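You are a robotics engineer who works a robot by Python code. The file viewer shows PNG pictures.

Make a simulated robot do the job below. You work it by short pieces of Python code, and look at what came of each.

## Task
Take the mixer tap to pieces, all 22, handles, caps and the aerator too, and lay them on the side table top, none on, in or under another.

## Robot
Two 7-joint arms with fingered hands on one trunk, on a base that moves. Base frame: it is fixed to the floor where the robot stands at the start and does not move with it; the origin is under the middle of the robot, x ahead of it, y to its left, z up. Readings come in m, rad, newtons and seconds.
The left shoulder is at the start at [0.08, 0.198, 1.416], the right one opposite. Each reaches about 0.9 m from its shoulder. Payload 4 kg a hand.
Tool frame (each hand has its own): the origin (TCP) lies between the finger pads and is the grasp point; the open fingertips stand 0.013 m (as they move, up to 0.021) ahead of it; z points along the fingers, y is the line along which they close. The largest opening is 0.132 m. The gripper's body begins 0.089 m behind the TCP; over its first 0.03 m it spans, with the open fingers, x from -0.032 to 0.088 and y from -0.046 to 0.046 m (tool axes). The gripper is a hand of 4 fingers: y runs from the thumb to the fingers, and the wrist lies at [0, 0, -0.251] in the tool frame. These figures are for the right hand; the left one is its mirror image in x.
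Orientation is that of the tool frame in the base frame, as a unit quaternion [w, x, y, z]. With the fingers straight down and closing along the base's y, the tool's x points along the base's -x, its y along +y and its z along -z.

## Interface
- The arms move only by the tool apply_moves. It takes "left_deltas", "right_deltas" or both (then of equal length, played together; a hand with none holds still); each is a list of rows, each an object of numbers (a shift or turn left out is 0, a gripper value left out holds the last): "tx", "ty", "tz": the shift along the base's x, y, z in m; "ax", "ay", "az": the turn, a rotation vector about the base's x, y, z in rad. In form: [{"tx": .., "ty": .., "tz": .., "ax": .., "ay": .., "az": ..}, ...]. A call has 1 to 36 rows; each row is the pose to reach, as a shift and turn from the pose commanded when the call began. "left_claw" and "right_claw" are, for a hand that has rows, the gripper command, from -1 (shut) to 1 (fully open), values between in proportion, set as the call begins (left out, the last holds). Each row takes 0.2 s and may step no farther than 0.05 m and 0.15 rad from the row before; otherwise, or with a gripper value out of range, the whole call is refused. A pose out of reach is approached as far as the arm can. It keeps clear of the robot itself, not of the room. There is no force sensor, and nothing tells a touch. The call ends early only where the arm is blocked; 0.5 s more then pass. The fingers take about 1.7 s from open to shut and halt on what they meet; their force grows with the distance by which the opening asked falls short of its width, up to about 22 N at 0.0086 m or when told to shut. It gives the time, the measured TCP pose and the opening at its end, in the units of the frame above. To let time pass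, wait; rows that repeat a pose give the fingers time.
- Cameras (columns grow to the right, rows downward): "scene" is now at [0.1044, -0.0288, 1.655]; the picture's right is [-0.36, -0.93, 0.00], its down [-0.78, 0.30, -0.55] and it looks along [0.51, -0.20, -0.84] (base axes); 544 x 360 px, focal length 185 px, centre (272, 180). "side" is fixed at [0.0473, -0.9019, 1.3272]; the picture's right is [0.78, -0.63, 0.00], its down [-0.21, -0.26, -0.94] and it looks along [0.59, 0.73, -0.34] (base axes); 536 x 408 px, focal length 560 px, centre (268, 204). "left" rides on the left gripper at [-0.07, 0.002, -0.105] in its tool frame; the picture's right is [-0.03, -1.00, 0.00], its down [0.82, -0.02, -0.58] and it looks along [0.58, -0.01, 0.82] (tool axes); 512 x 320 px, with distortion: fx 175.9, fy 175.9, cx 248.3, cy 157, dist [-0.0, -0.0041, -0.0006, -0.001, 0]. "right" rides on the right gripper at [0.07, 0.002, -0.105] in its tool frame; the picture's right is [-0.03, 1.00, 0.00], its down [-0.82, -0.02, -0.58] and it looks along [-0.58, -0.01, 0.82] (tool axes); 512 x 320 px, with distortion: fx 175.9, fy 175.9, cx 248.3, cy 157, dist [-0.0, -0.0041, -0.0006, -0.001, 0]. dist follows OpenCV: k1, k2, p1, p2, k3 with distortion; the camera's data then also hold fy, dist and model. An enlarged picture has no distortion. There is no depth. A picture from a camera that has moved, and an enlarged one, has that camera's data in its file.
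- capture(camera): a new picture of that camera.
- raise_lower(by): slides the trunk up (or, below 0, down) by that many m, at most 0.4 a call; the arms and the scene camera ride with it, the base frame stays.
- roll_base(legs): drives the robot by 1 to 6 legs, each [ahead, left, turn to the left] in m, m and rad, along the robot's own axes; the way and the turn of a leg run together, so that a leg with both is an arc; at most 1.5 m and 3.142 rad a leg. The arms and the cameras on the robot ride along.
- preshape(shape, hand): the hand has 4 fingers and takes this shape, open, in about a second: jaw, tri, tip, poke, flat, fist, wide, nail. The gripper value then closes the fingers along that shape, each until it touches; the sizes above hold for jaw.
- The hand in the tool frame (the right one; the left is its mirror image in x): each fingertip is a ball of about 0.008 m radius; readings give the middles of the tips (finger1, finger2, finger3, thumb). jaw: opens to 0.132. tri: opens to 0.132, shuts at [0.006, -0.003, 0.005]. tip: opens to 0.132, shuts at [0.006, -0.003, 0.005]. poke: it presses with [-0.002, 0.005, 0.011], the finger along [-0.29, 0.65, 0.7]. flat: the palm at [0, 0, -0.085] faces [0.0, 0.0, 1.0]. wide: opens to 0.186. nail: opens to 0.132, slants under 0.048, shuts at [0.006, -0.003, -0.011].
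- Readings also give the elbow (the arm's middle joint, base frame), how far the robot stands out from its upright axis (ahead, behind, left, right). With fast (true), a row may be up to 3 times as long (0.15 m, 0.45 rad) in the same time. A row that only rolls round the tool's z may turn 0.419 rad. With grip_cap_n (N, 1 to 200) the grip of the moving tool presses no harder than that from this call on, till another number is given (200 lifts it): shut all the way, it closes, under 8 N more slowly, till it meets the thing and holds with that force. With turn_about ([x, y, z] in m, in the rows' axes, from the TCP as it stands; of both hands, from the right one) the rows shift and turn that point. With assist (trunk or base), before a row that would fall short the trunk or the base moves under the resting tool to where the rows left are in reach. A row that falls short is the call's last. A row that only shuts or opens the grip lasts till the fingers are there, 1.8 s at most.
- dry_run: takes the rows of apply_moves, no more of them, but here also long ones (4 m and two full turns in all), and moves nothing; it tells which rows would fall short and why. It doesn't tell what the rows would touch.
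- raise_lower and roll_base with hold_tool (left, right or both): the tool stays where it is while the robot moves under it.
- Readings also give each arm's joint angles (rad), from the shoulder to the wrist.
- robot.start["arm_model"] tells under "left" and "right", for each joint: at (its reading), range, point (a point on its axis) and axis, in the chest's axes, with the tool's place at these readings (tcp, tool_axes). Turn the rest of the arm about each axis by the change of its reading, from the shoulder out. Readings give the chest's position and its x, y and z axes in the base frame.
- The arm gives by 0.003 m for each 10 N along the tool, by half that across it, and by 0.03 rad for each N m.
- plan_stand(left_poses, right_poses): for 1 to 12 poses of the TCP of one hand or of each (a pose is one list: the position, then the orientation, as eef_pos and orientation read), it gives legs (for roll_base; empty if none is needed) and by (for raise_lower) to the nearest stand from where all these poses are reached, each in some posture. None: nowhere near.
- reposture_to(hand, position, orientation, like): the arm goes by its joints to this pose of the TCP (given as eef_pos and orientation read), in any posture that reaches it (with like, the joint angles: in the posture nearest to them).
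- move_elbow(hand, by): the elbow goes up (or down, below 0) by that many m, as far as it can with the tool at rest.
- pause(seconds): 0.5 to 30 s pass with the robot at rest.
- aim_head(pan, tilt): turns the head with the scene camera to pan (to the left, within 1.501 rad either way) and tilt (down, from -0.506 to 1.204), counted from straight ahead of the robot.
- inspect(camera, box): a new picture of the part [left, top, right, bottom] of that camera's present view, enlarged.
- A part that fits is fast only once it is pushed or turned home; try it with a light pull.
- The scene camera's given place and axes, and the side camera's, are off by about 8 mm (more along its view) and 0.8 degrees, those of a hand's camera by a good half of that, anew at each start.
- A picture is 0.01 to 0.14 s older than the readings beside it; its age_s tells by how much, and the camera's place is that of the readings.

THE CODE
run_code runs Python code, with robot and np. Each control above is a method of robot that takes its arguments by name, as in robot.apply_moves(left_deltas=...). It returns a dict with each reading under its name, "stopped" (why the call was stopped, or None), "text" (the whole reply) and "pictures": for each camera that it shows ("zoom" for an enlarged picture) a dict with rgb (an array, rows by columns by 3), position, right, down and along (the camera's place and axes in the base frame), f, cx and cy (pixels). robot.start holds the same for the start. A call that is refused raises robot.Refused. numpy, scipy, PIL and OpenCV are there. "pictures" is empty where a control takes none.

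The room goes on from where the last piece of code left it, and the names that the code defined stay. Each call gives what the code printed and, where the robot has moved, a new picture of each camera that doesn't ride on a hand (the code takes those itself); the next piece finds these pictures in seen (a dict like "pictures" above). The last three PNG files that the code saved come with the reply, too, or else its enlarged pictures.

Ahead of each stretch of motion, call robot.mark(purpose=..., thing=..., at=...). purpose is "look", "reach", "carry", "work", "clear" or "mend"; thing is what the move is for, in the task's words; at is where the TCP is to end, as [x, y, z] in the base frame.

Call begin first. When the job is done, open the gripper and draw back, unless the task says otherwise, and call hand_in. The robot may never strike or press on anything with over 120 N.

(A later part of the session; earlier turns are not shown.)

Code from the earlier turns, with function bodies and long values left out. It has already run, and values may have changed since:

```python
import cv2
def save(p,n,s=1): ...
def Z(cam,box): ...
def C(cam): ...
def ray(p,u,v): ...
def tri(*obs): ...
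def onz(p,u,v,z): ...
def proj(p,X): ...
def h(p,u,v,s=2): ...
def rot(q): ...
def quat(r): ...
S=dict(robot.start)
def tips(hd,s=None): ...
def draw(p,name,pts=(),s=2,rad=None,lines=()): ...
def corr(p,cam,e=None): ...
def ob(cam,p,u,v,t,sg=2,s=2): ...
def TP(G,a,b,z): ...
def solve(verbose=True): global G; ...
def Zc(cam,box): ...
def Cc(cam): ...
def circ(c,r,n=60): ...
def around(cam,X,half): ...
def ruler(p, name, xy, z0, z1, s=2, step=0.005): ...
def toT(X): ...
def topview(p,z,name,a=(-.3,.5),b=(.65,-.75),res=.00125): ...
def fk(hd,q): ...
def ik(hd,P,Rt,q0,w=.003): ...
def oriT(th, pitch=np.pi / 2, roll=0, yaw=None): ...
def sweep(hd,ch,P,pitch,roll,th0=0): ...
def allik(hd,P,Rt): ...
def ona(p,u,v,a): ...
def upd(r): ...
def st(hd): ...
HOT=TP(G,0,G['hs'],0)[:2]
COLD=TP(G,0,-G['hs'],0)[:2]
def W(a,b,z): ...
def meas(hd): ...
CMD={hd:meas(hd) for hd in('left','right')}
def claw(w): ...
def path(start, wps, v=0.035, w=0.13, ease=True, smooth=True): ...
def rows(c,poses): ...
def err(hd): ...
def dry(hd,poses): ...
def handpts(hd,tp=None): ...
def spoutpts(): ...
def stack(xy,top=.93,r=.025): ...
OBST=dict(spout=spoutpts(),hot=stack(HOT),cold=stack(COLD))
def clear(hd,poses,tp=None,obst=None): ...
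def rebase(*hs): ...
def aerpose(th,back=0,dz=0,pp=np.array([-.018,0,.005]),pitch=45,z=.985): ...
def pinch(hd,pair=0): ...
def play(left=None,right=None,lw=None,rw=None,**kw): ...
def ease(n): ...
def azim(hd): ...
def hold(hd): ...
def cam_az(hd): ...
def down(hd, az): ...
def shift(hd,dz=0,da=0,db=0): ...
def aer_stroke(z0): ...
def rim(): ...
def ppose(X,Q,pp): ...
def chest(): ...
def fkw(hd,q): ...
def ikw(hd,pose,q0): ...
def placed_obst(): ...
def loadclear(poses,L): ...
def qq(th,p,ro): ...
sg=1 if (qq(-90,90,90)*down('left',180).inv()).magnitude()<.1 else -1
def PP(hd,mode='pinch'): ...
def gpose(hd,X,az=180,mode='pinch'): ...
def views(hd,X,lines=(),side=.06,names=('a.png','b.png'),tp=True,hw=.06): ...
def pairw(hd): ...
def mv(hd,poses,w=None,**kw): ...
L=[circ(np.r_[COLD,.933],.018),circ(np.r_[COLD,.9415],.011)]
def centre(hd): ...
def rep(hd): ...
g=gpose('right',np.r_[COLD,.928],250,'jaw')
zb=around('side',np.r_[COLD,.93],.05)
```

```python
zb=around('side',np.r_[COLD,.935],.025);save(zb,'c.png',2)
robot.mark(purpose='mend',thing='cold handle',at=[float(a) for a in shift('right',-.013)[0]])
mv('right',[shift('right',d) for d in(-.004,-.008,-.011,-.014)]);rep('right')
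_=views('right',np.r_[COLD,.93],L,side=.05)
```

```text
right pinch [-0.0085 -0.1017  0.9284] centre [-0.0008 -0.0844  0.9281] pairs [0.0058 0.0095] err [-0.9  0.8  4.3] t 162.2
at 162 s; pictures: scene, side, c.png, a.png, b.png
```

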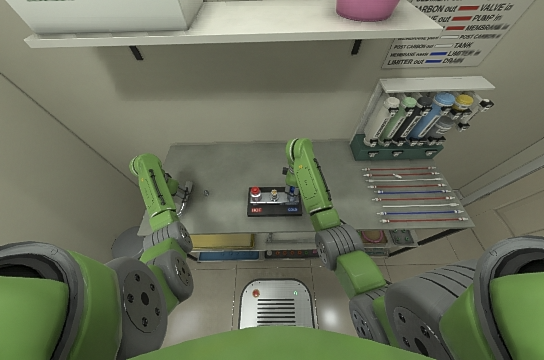

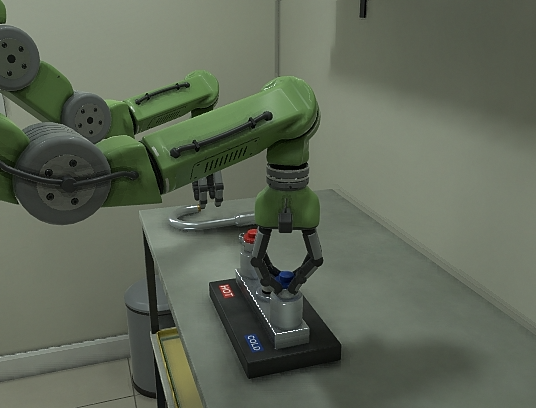

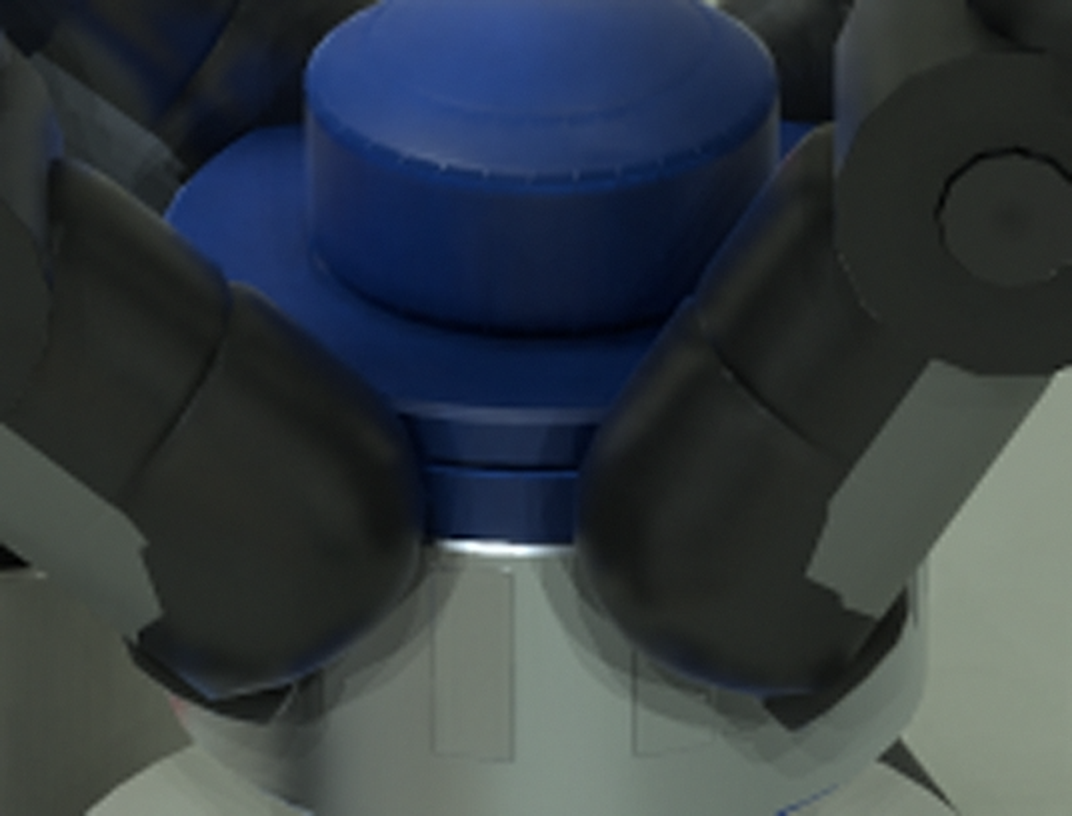

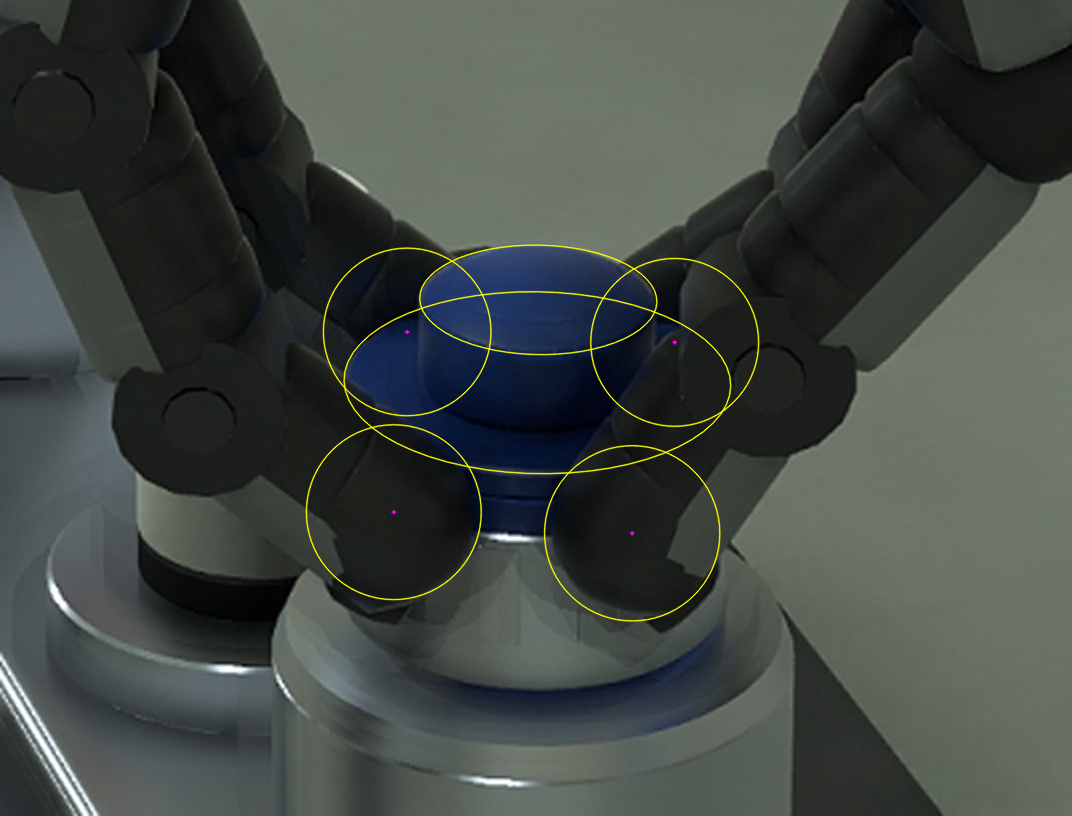

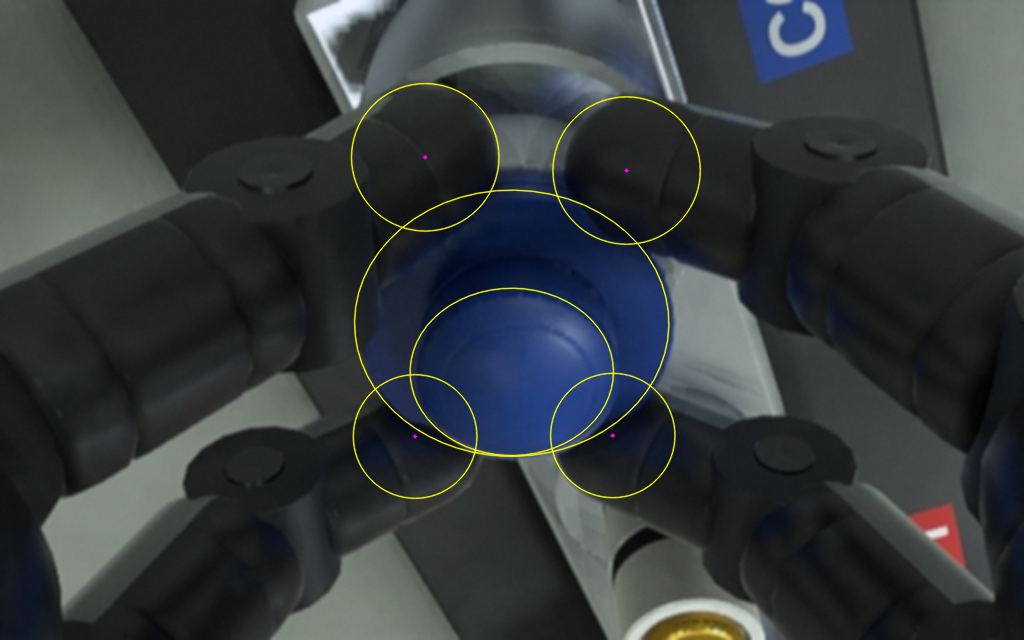

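```python
def radii(hd,xy): return np.linalg.norm(tips(hd)[:,:2]-xy,axis=1).round(4),tips(hd)[:,2].round(4)
print(S['right_fingertips'],radii('right',COLD))
g=gpose('right',np.r_[COLD,.9322],250,'jaw')
mv('right',[shift('right',.003)],.031)
mv('right',[g]);rep('right')
robot.mark(purpose='work',thing='cold cap',at=[float(a) for a in shift('right',.03)[0]])
mv('right',hold('right')*8,0,grip_cap_n=200);rep('right');print(radii('right',COLD))
zb=around('side',np.r_[COLD,.93],.05);draw(zb,'c.png',tips('right'),rad=.008,lines=L)
mv('right',[shift('right',d) for d in(.003,.006,.009)]);rep('right');print(radii('right',COLD))
_=views('right',np.r_[COLD,.93],L,side=.05)
```

```text
[[0.0184, 0.0118, 0.0036], [-0.0186, 0.0113, 0.0043], [-0.0185, -0.0142, 0.0048], [0.0202, -0.01, 0.0043]] (array([0.0222, 0.0227, 0.0229, 0.0217]), array([0.9288, 0.928 , 0.9274, 0.928 ]))
right pinch [-0.006  -0.1019  0.9326] centre [ 0.0003 -0.0848  0.9326] pairs [0.0324 0.0322] err [0.2 0.5 0.4] t 163.7
right pinch [-0.0078 -0.1016  0.9355] centre [-0.0004 -0.0843  0.9347] pairs [0.0078 0.0053] err [0.7 0.5 1. ] t 166.0
(array([0.0216, 0.0213, 0.0222, 0.0227]), array([0.9346, 0.9341, 0.9339, 0.9363]))
right pinch [-0.009  -0.1017  0.9426] centre [-0.0009 -0.0847  0.9422] pairs [0.0061 0.004 ] err [ 0.3  0.1 -0.2] t 167.0
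(array([0.0221, 0.0203, 0.0217, 0.0223]), array([0.9423, 0.9419, 0.9418, 0.9429]))
at 167 s; pictures: scene, side, c.png, a.png, b.png
```

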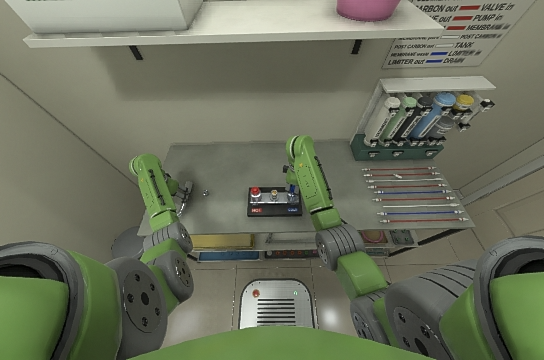

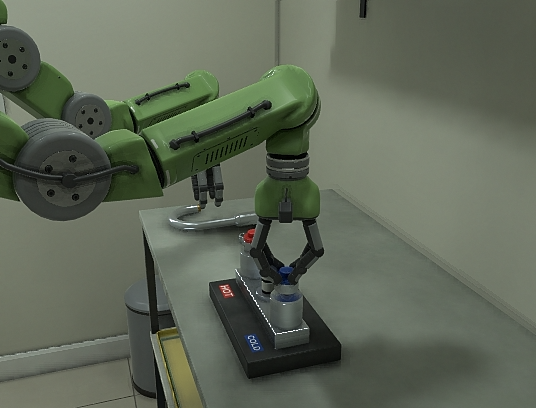

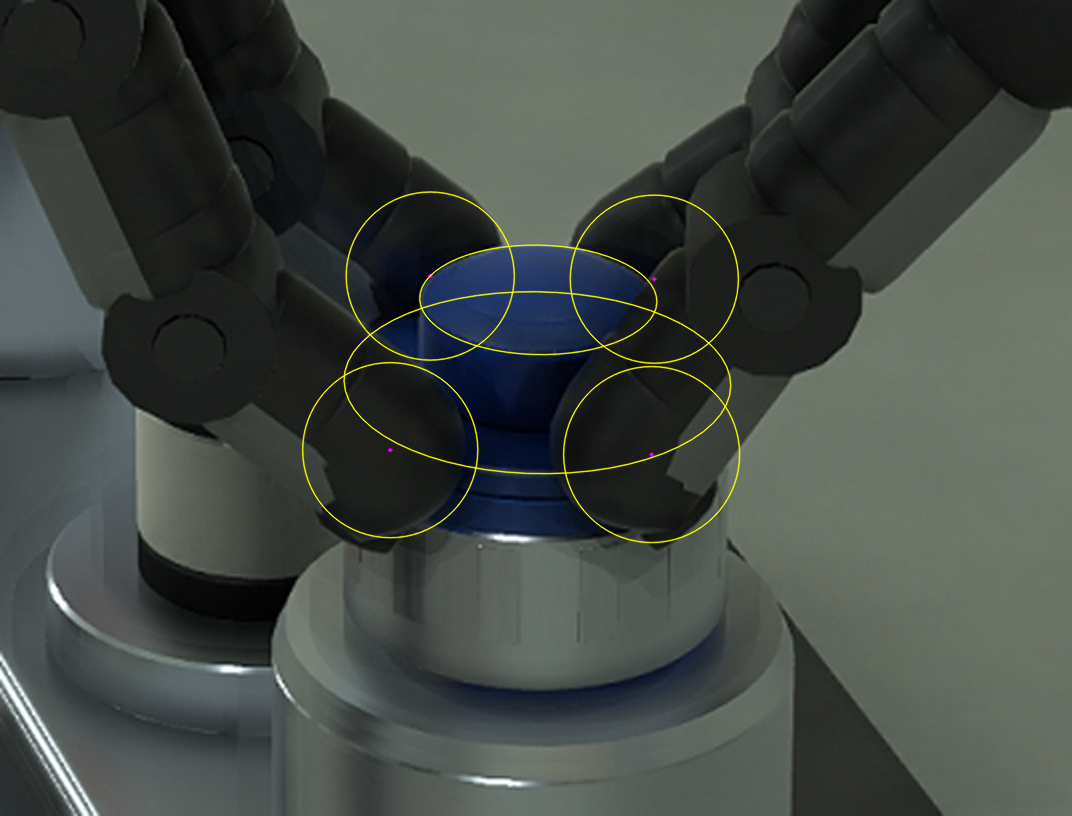

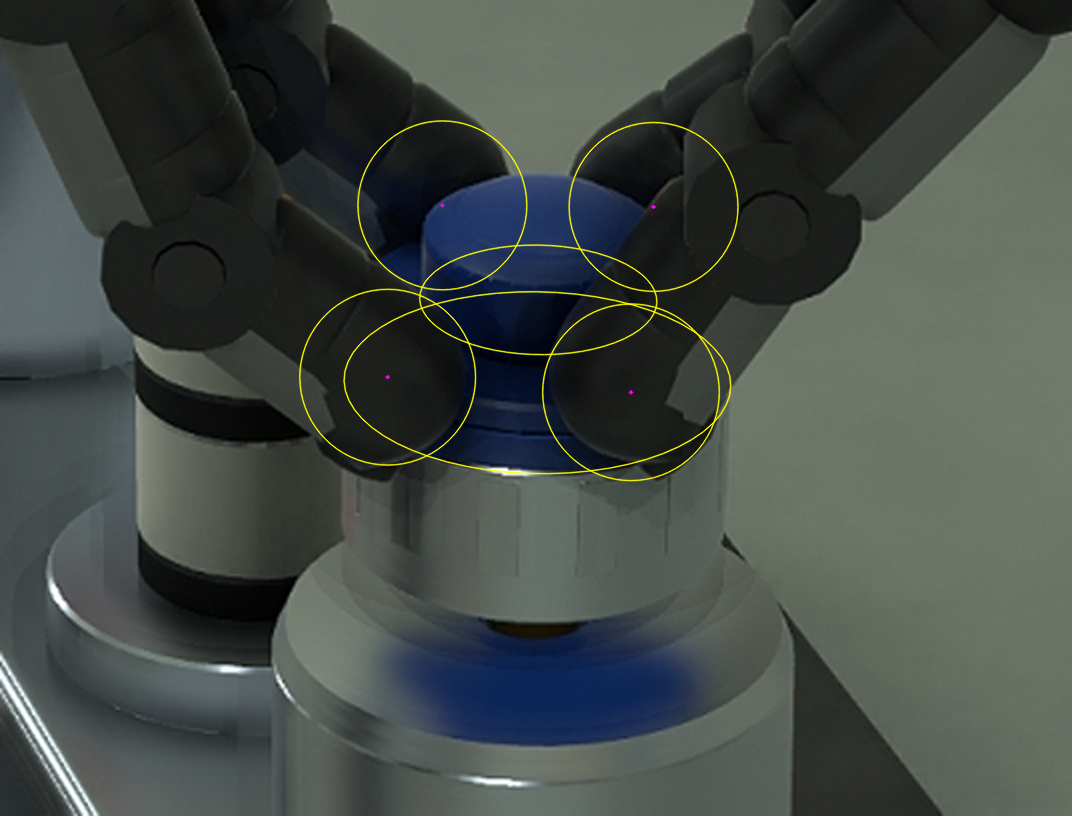

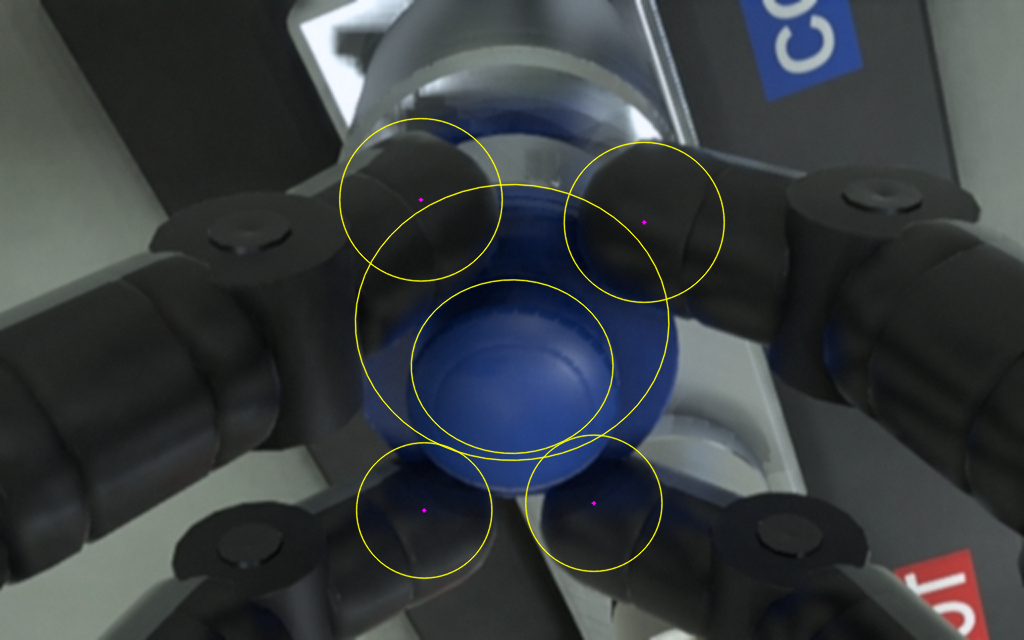

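```python
def dzimg(p0,p1,box):
    a=cv2.cvtColor(p0['rgb'],cv2.COLOR_RGB2GRAY).astype('f4');b=cv2.cvtColor(p1['rgb'],cv2.COLOR_RGB2GRAY).astype('f4')
    x0,y0,x1,y1=box;m=cv2.matchTemplate(b,a[y0:y1,x0:x1],cv2.TM_CCOEFF_NORMED);_,v,_,l=cv2.minMaxLoc(m);return l[0]-x0,l[1]-y0,round(v,2)
robot.mark(purpose='mend',thing='cold handle',at=[float(a) for a in g[0]])
mv('right',[shift('right',d) for d in(-.004,-.008,-.012,-.015,-.017)]);rep('right')
zb0=around('side',np.r_[COLD,.93],.05);draw(zb0,'c.png',tips('right'),rad=.008,lines=L)
robot.mark(purpose='work',thing='cold cap',at=[float(a) for a in g[0]+[0,0,.03]])
mv('right',[shift('right',d) for d in(.004,.008,.0105)]);rep('right')
for k in range(4):
    mv('right',[shift('right',.0015)]);rep('right')
    zb=around('side',np.r_[COLD,.93],.05);d=dzimg(zb0,zb,(245,130,290,200));print(d)
    if d[1]<-6: break
_=views('right',np.r_[COLD,.93],L,side=.05)
```

```text
right pinch [-0.009  -0.0995  0.9356] centre [-0.0014 -0.0827  0.9349] pairs [0.0074 0.004 ] err [-0.6  1.8  9.2] t 168.1
right pinch [-0.009  -0.0994  0.9358] centre [-0.0013 -0.0826  0.935 ] pairs [0.0074 0.004 ] err [-0.5  1.9 -1.2] t 168.9
right pinch [-0.009  -0.0994  0.9358] centre [-0.0013 -0.0826  0.935 ] pairs [0.0074 0.004 ] err [-0.5  1.9 -2.7] t 169.4
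(0, -1, 0.99)
right pinch [-0.0082 -0.102   0.9414] centre [-0.0004 -0.0849  0.941 ] pairs [0.0073 0.004 ] err [ 0.5 -0.2  2.1] t 170.0
(2, -31, 0.99)
at 170 s; pictures: scene, side, c.png, a.png, b.png
```

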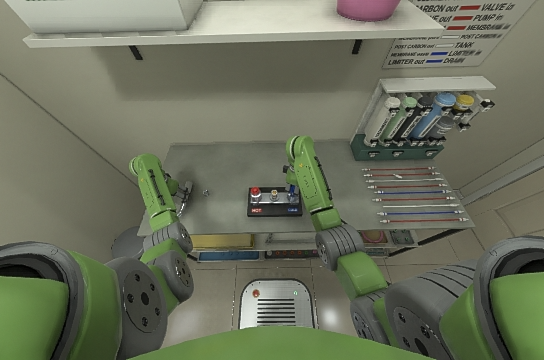

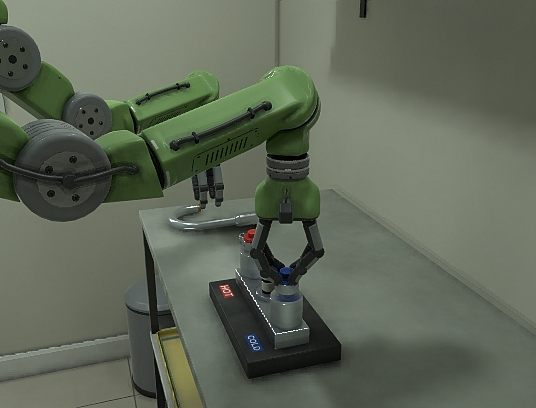

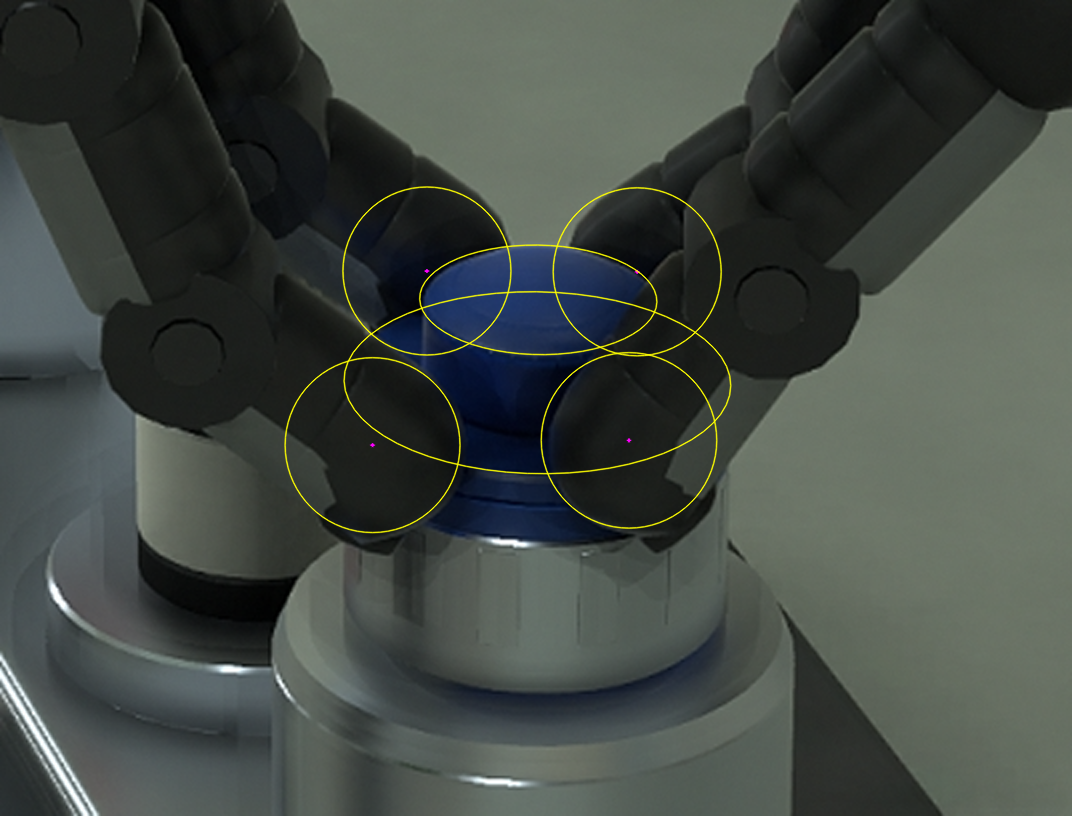

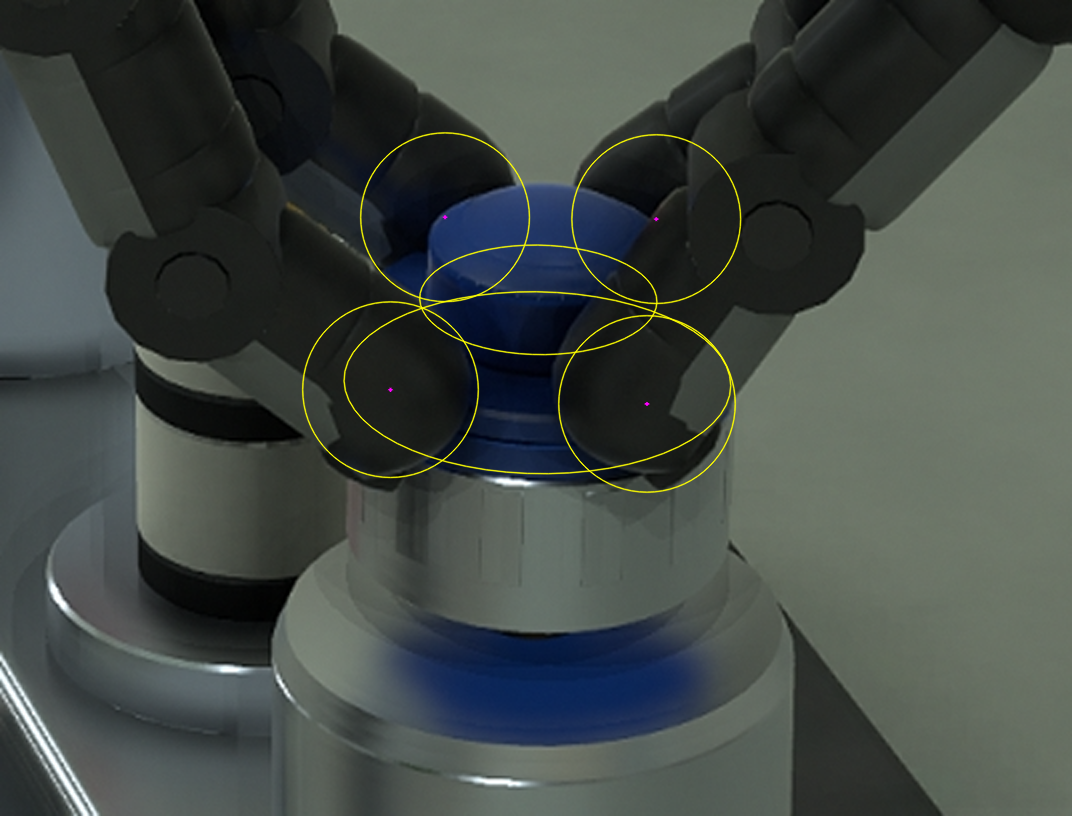

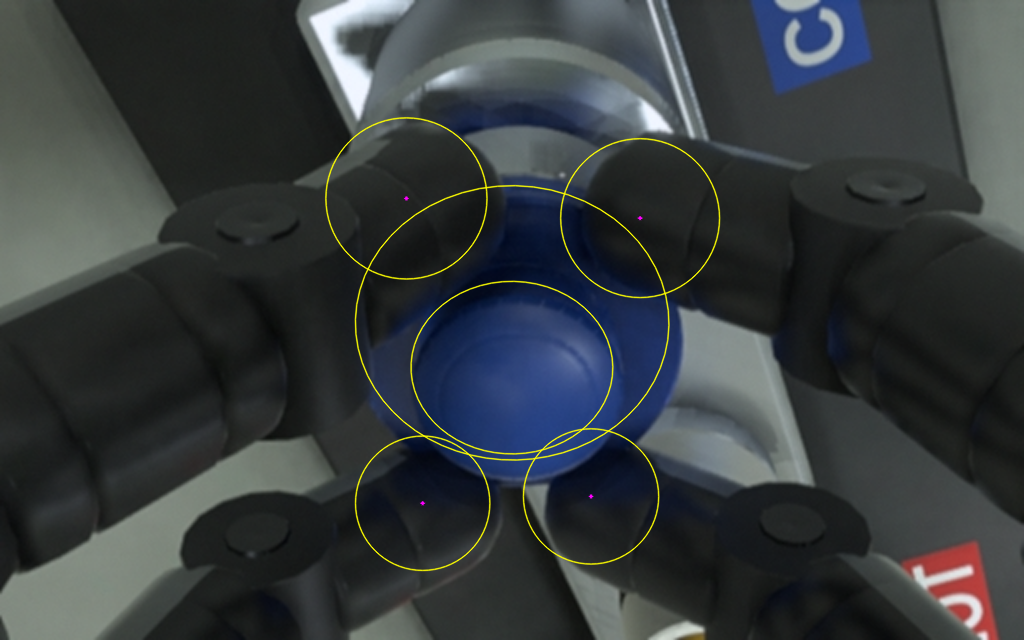

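```python
PL2=np.array([.018,0,.005])
def kpose(back=0,z=.939,th=-65,p=15,xy=None):
    Q=qq(th,p,0);return ppose(np.r_[HOT if xy is None else xy,z]-Q.apply([0,0,back]),Q,PL2)
pF=path(CMD['left'],[(W(-.02,.36,.93),qq(-75,72,sg*62)),(W(-.03,.22,.975),qq(-68,35,sg*15)),kpose(.04,.942)])
pG=path(pF[-1],[kpose()],v=.016)
print(clear('left',pF+pG,obst=dict(a=OBST['hot'],b=placed_obst())));dry('left',pF+pG)
robot.mark(purpose='reach',thing='hot cap',at=[float(a) for a in kpose()[0]])
mv('left',pF,.04);rep('left');print(toT(pinch('left',1)),toT(kpose(.04,.942)[0]+kpose()[1].apply(PL2)))
LH=[circ(np.r_[HOT,.933],.018),circ(np.r_[HOT,.9415],.011)]
_=views('left',np.r_[HOT,.935],LH,side=.07)
```

```text
[ 40  45  54  62  70  80  92 105 112 118 123 128 132 136 124 107  88  61
  35  27  21  12   5   4]
every row is in reach
left fingertips at the last pose, as now bent (base frame): [[0.632, -0.195, 0.972], [0.631, -0.185, 0.937], [0.575, -0.189, 0.938], [0.576, -0.199, 0.974]]
left pinch [-0.0119  0.1129  0.9865] centre [-0.0138  0.1172  0.9691] pairs [0.0394 0.0391] err [ 0.4  1.8 -1. ] t 174.3
[-0.0157  0.1214  0.9517] [-0.0163  0.1197  0.9524]
at 174 s; pictures: scene, side, a.png, b.png
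```

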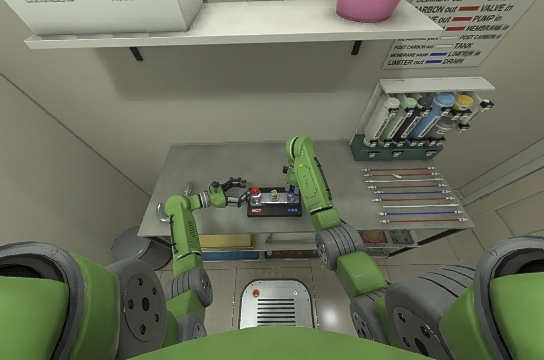

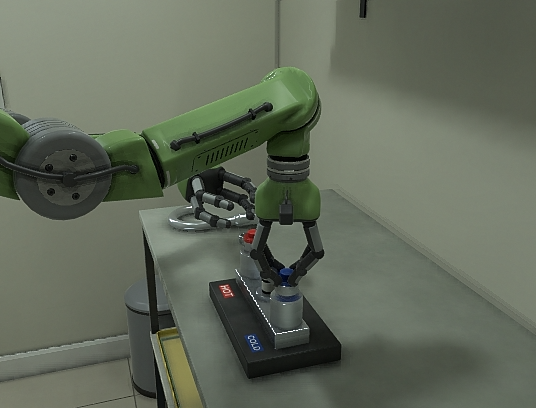

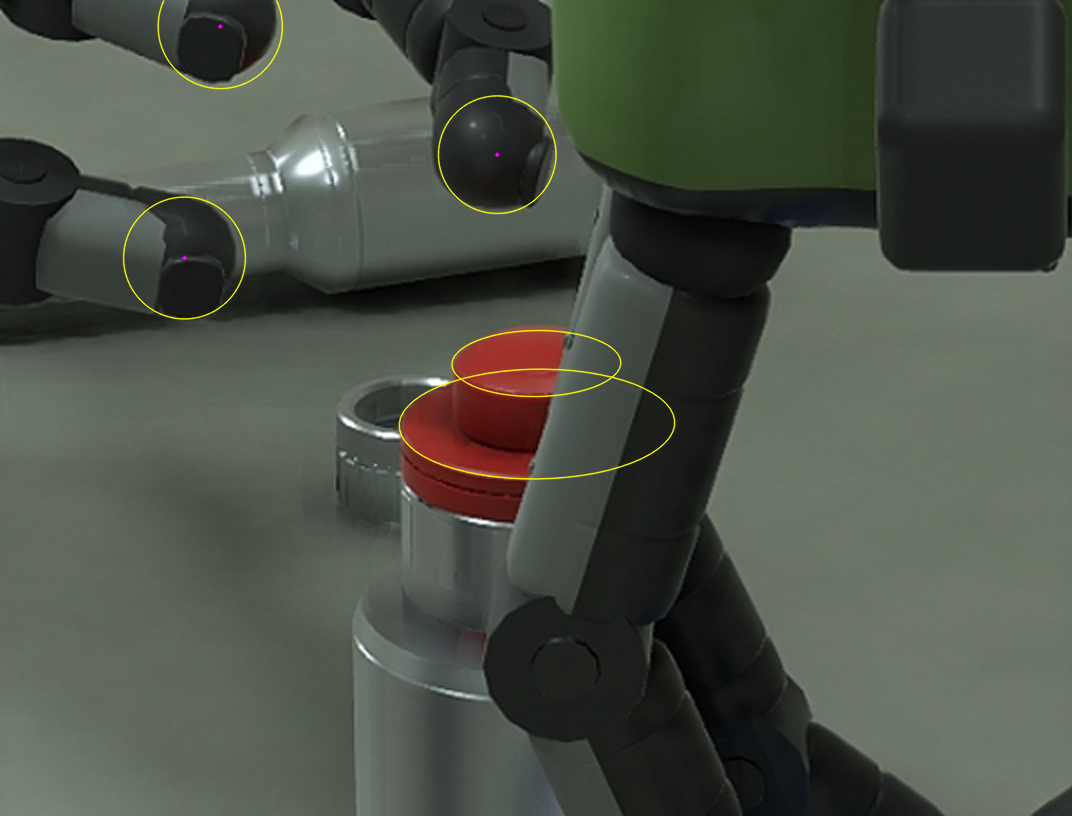

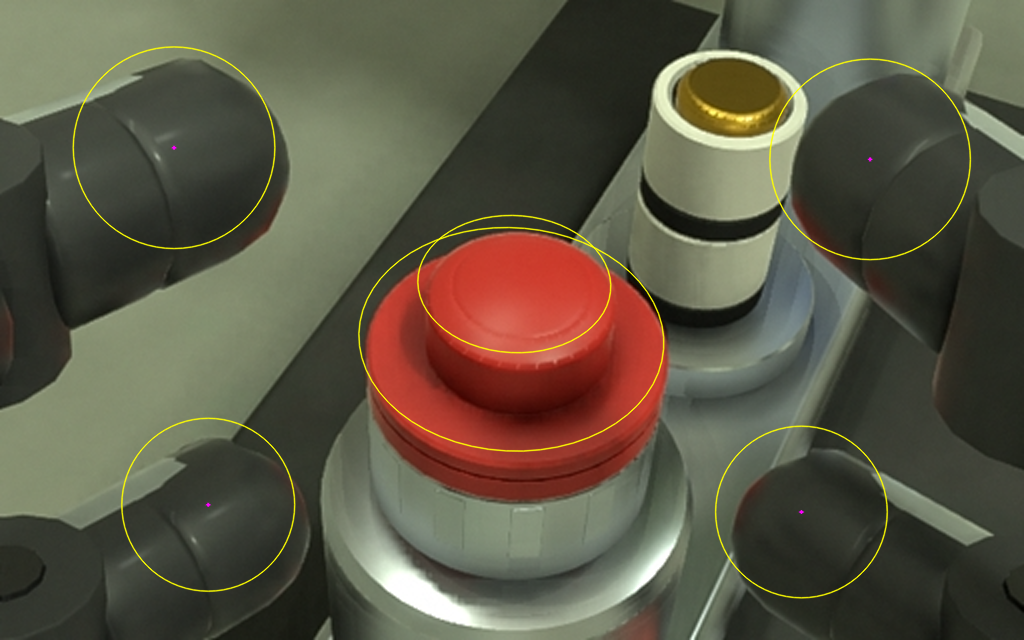

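```python
mv('left',pG);rep('left');print(toT(pinch('left',1)))
e=np.r_[HOT,.9388]-pinch('left',1);print(e)
fix=(CMD['left'][0]+e*.8,CMD['left'][1]) if np.linalg.norm(e)>.0012 else CMD['left']
mv('left',[fix]*8,0,grip_cap_n=200);rep('left');print(toT(pinch('left',1)),radii('left',HOT))
zb0,za0=views('left',np.r_[HOT,.935],LH,side=.05)
```

```text
left pinch [0.0023 0.0781 0.9725] centre [0.0005 0.0824 0.9551] pairs [0.0394 0.0391] err [-1.6  2.1 -1.7] t 175.5
[-0.0014  0.0866  0.9377]
[ 0.0006 -0.0023  0.0011]
left pinch [0.0019 0.0771 0.9753] centre [0.0003 0.0818 0.958 ] pairs [-0.0072  0.0147] err [-1.6  2.4  0.2] t 177.7
[-0.0014  0.0864  0.9406] (array([0.0079, 0.0151, 0.0159, 0.0099]), array([0.9746, 0.9403, 0.941 , 0.976 ]))
at 179 s; pictures: scene, side, a.png, b.png
```

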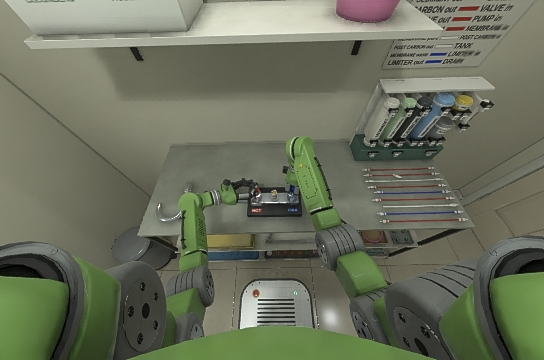

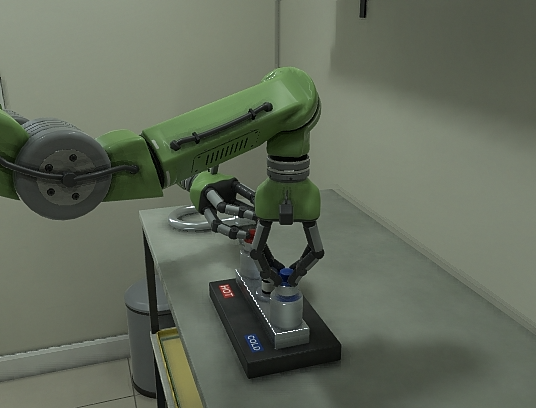

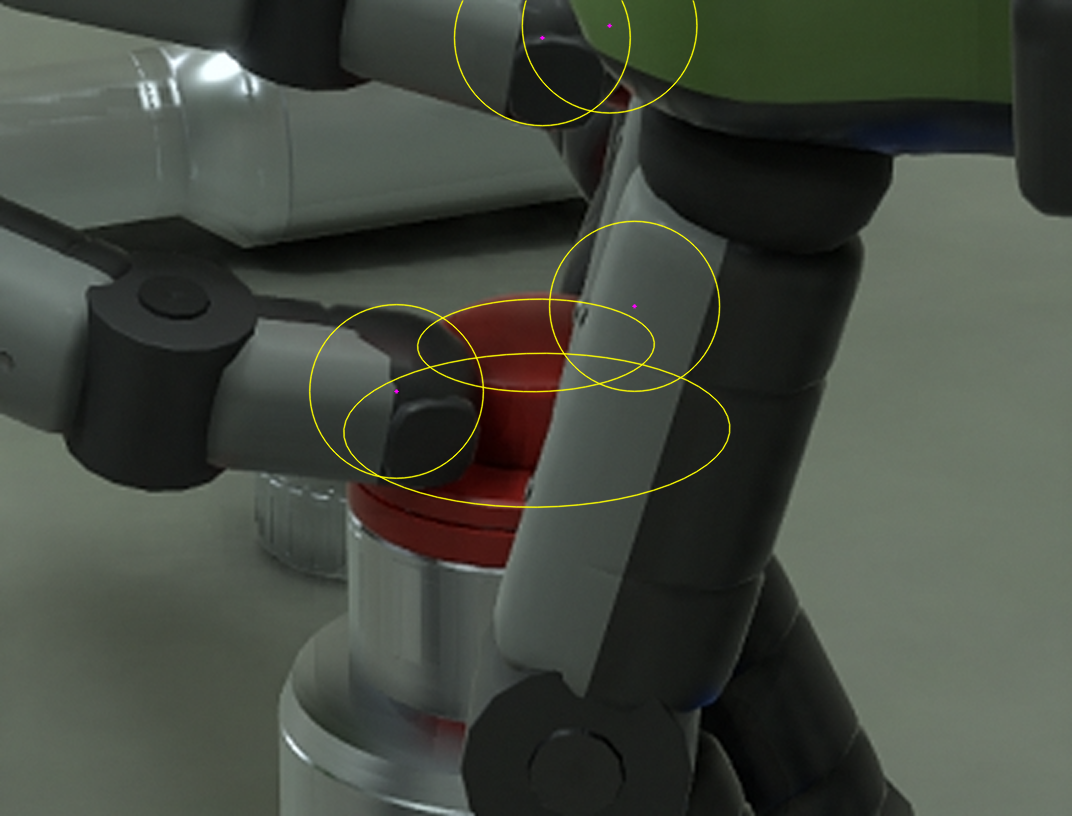

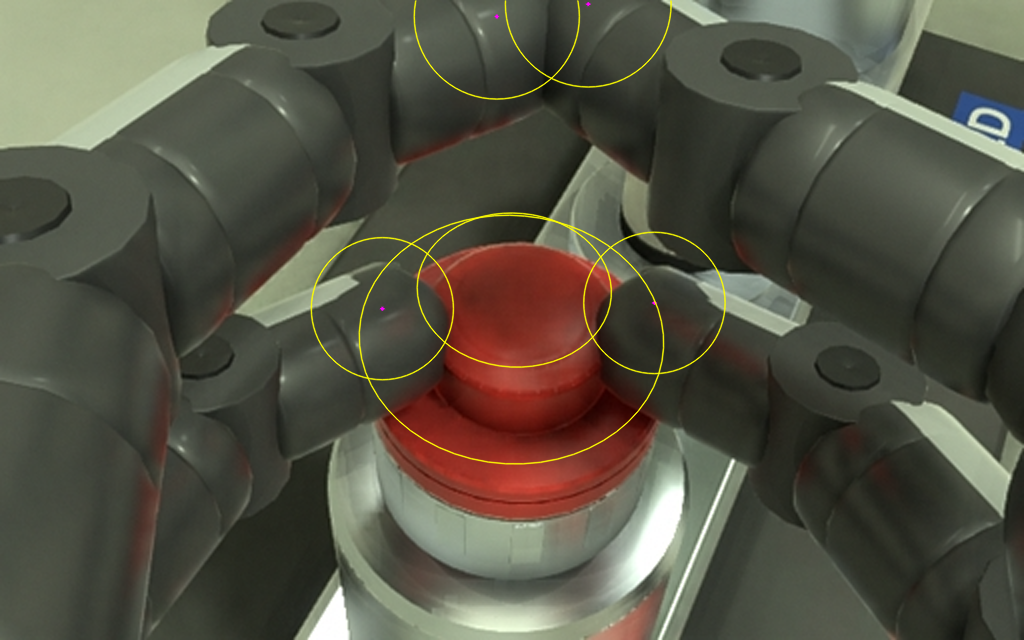

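```python
robot.mark(purpose='work',thing='hot cap',at=[float(a) for a in shift('left',.02)[0]])
for k,d_ in enumerate((.002,.0015,.0015,.0015)):
    mv('left',[shift('left',d_)]);print(toT(pinch('left',1)),np.array(pairw('left')),err('left')[1])
    zb=around('side',np.r_[HOT,.935],.05);d=dzimg(zb0,zb,(236,195,262,250));d2=dzimg(zb0,zb,(180,270,245,330));print(d,d2)
    if d[1]<-5 or pinch('left',1)[2]>.944: break
_=views('left',np.r_[HOT,.935],LH,side=.05)
```

```text
[-0.0015  0.0871  0.9409] [-0.0072  0.014 ] [-1.7219  2.4235 -1.6776]
(0, 0, 0.98) (0, 0, 0.99)
[-0.0013  0.085   0.9433] [-0.0072  0.014 ] [-1.5499  0.3425 -0.7776]
(4, 1, 0.75) (0, 0, 0.98)
[-0.0008  0.087   0.9453] [-0.0072  0.014 ] [-1.0172  2.2703 -0.2776]
(2, -6, 0.72) (0, 0, 0.97)
at 186 s; pictures: scene, side, a.png, b.png
```

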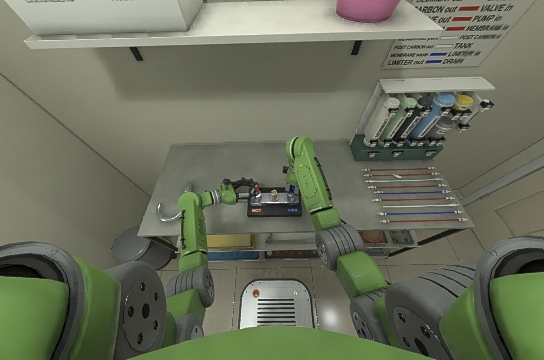

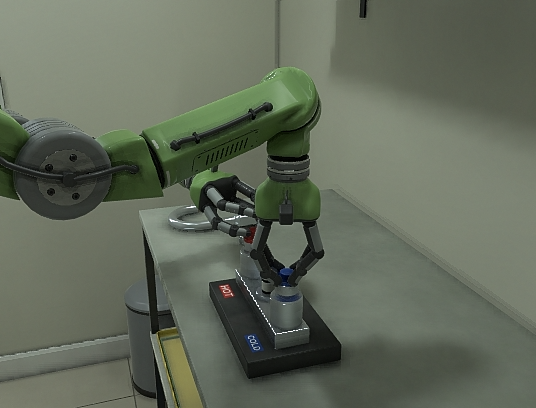

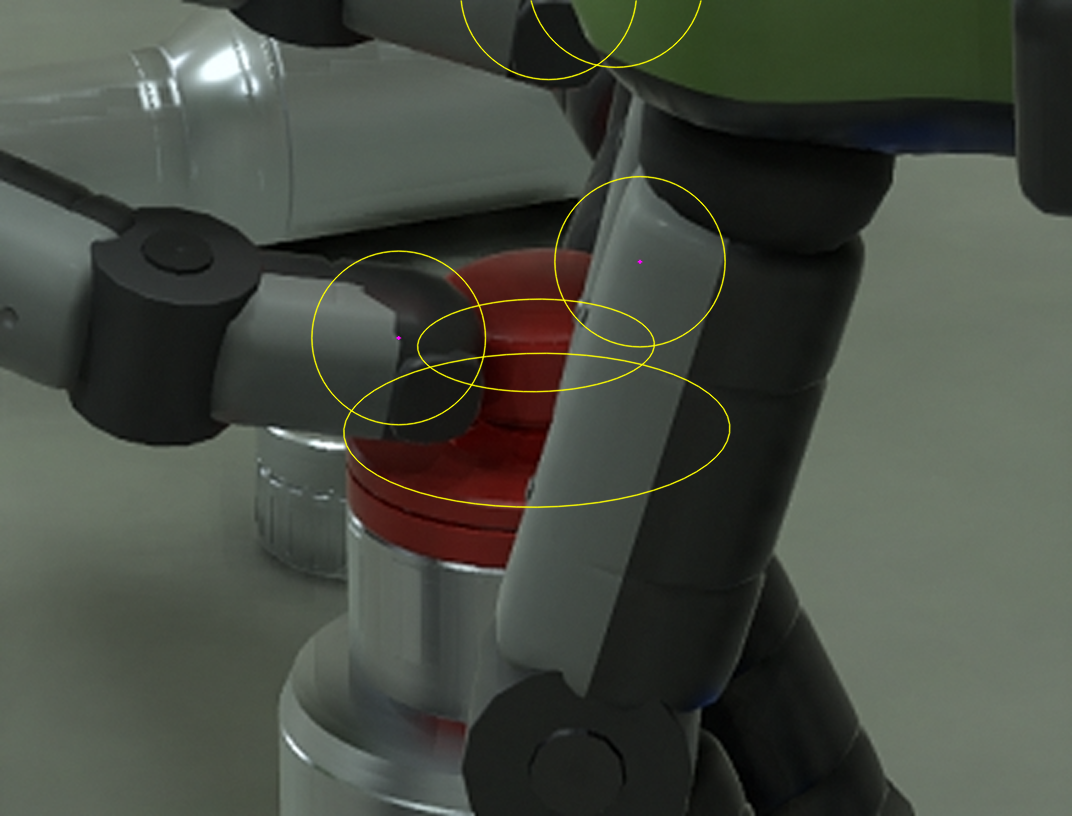

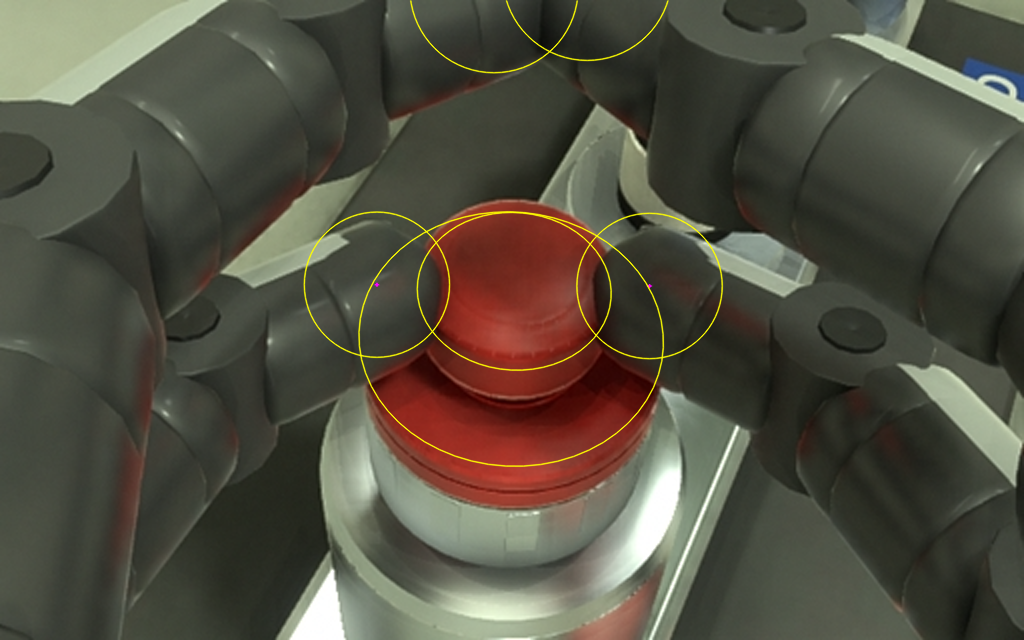

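```python
mv('left',[shift('left',d) for d in(.005,.012,.02,.026)]);print(toT(pinch('left',1)),np.array(pairw('left')),err('left')[1])
zb=around('side',np.r_[HOT,.95],.05);ruler(zb,'a.png',HOT,.93,.975)
za=around('left',np.r_[HOT,.945],.06);draw(za,'b.png',[])
zc=around('scene',np.r_[HOT,.945],.07);draw(zc,'c.png',[])
```

```text
[-0.0002  0.086   0.9691] [-0.0072  0.014 ] [-0.4293  1.3193 -2.4776]
at 191 s; pictures: scene, side, a.png, b.png, c.png
```

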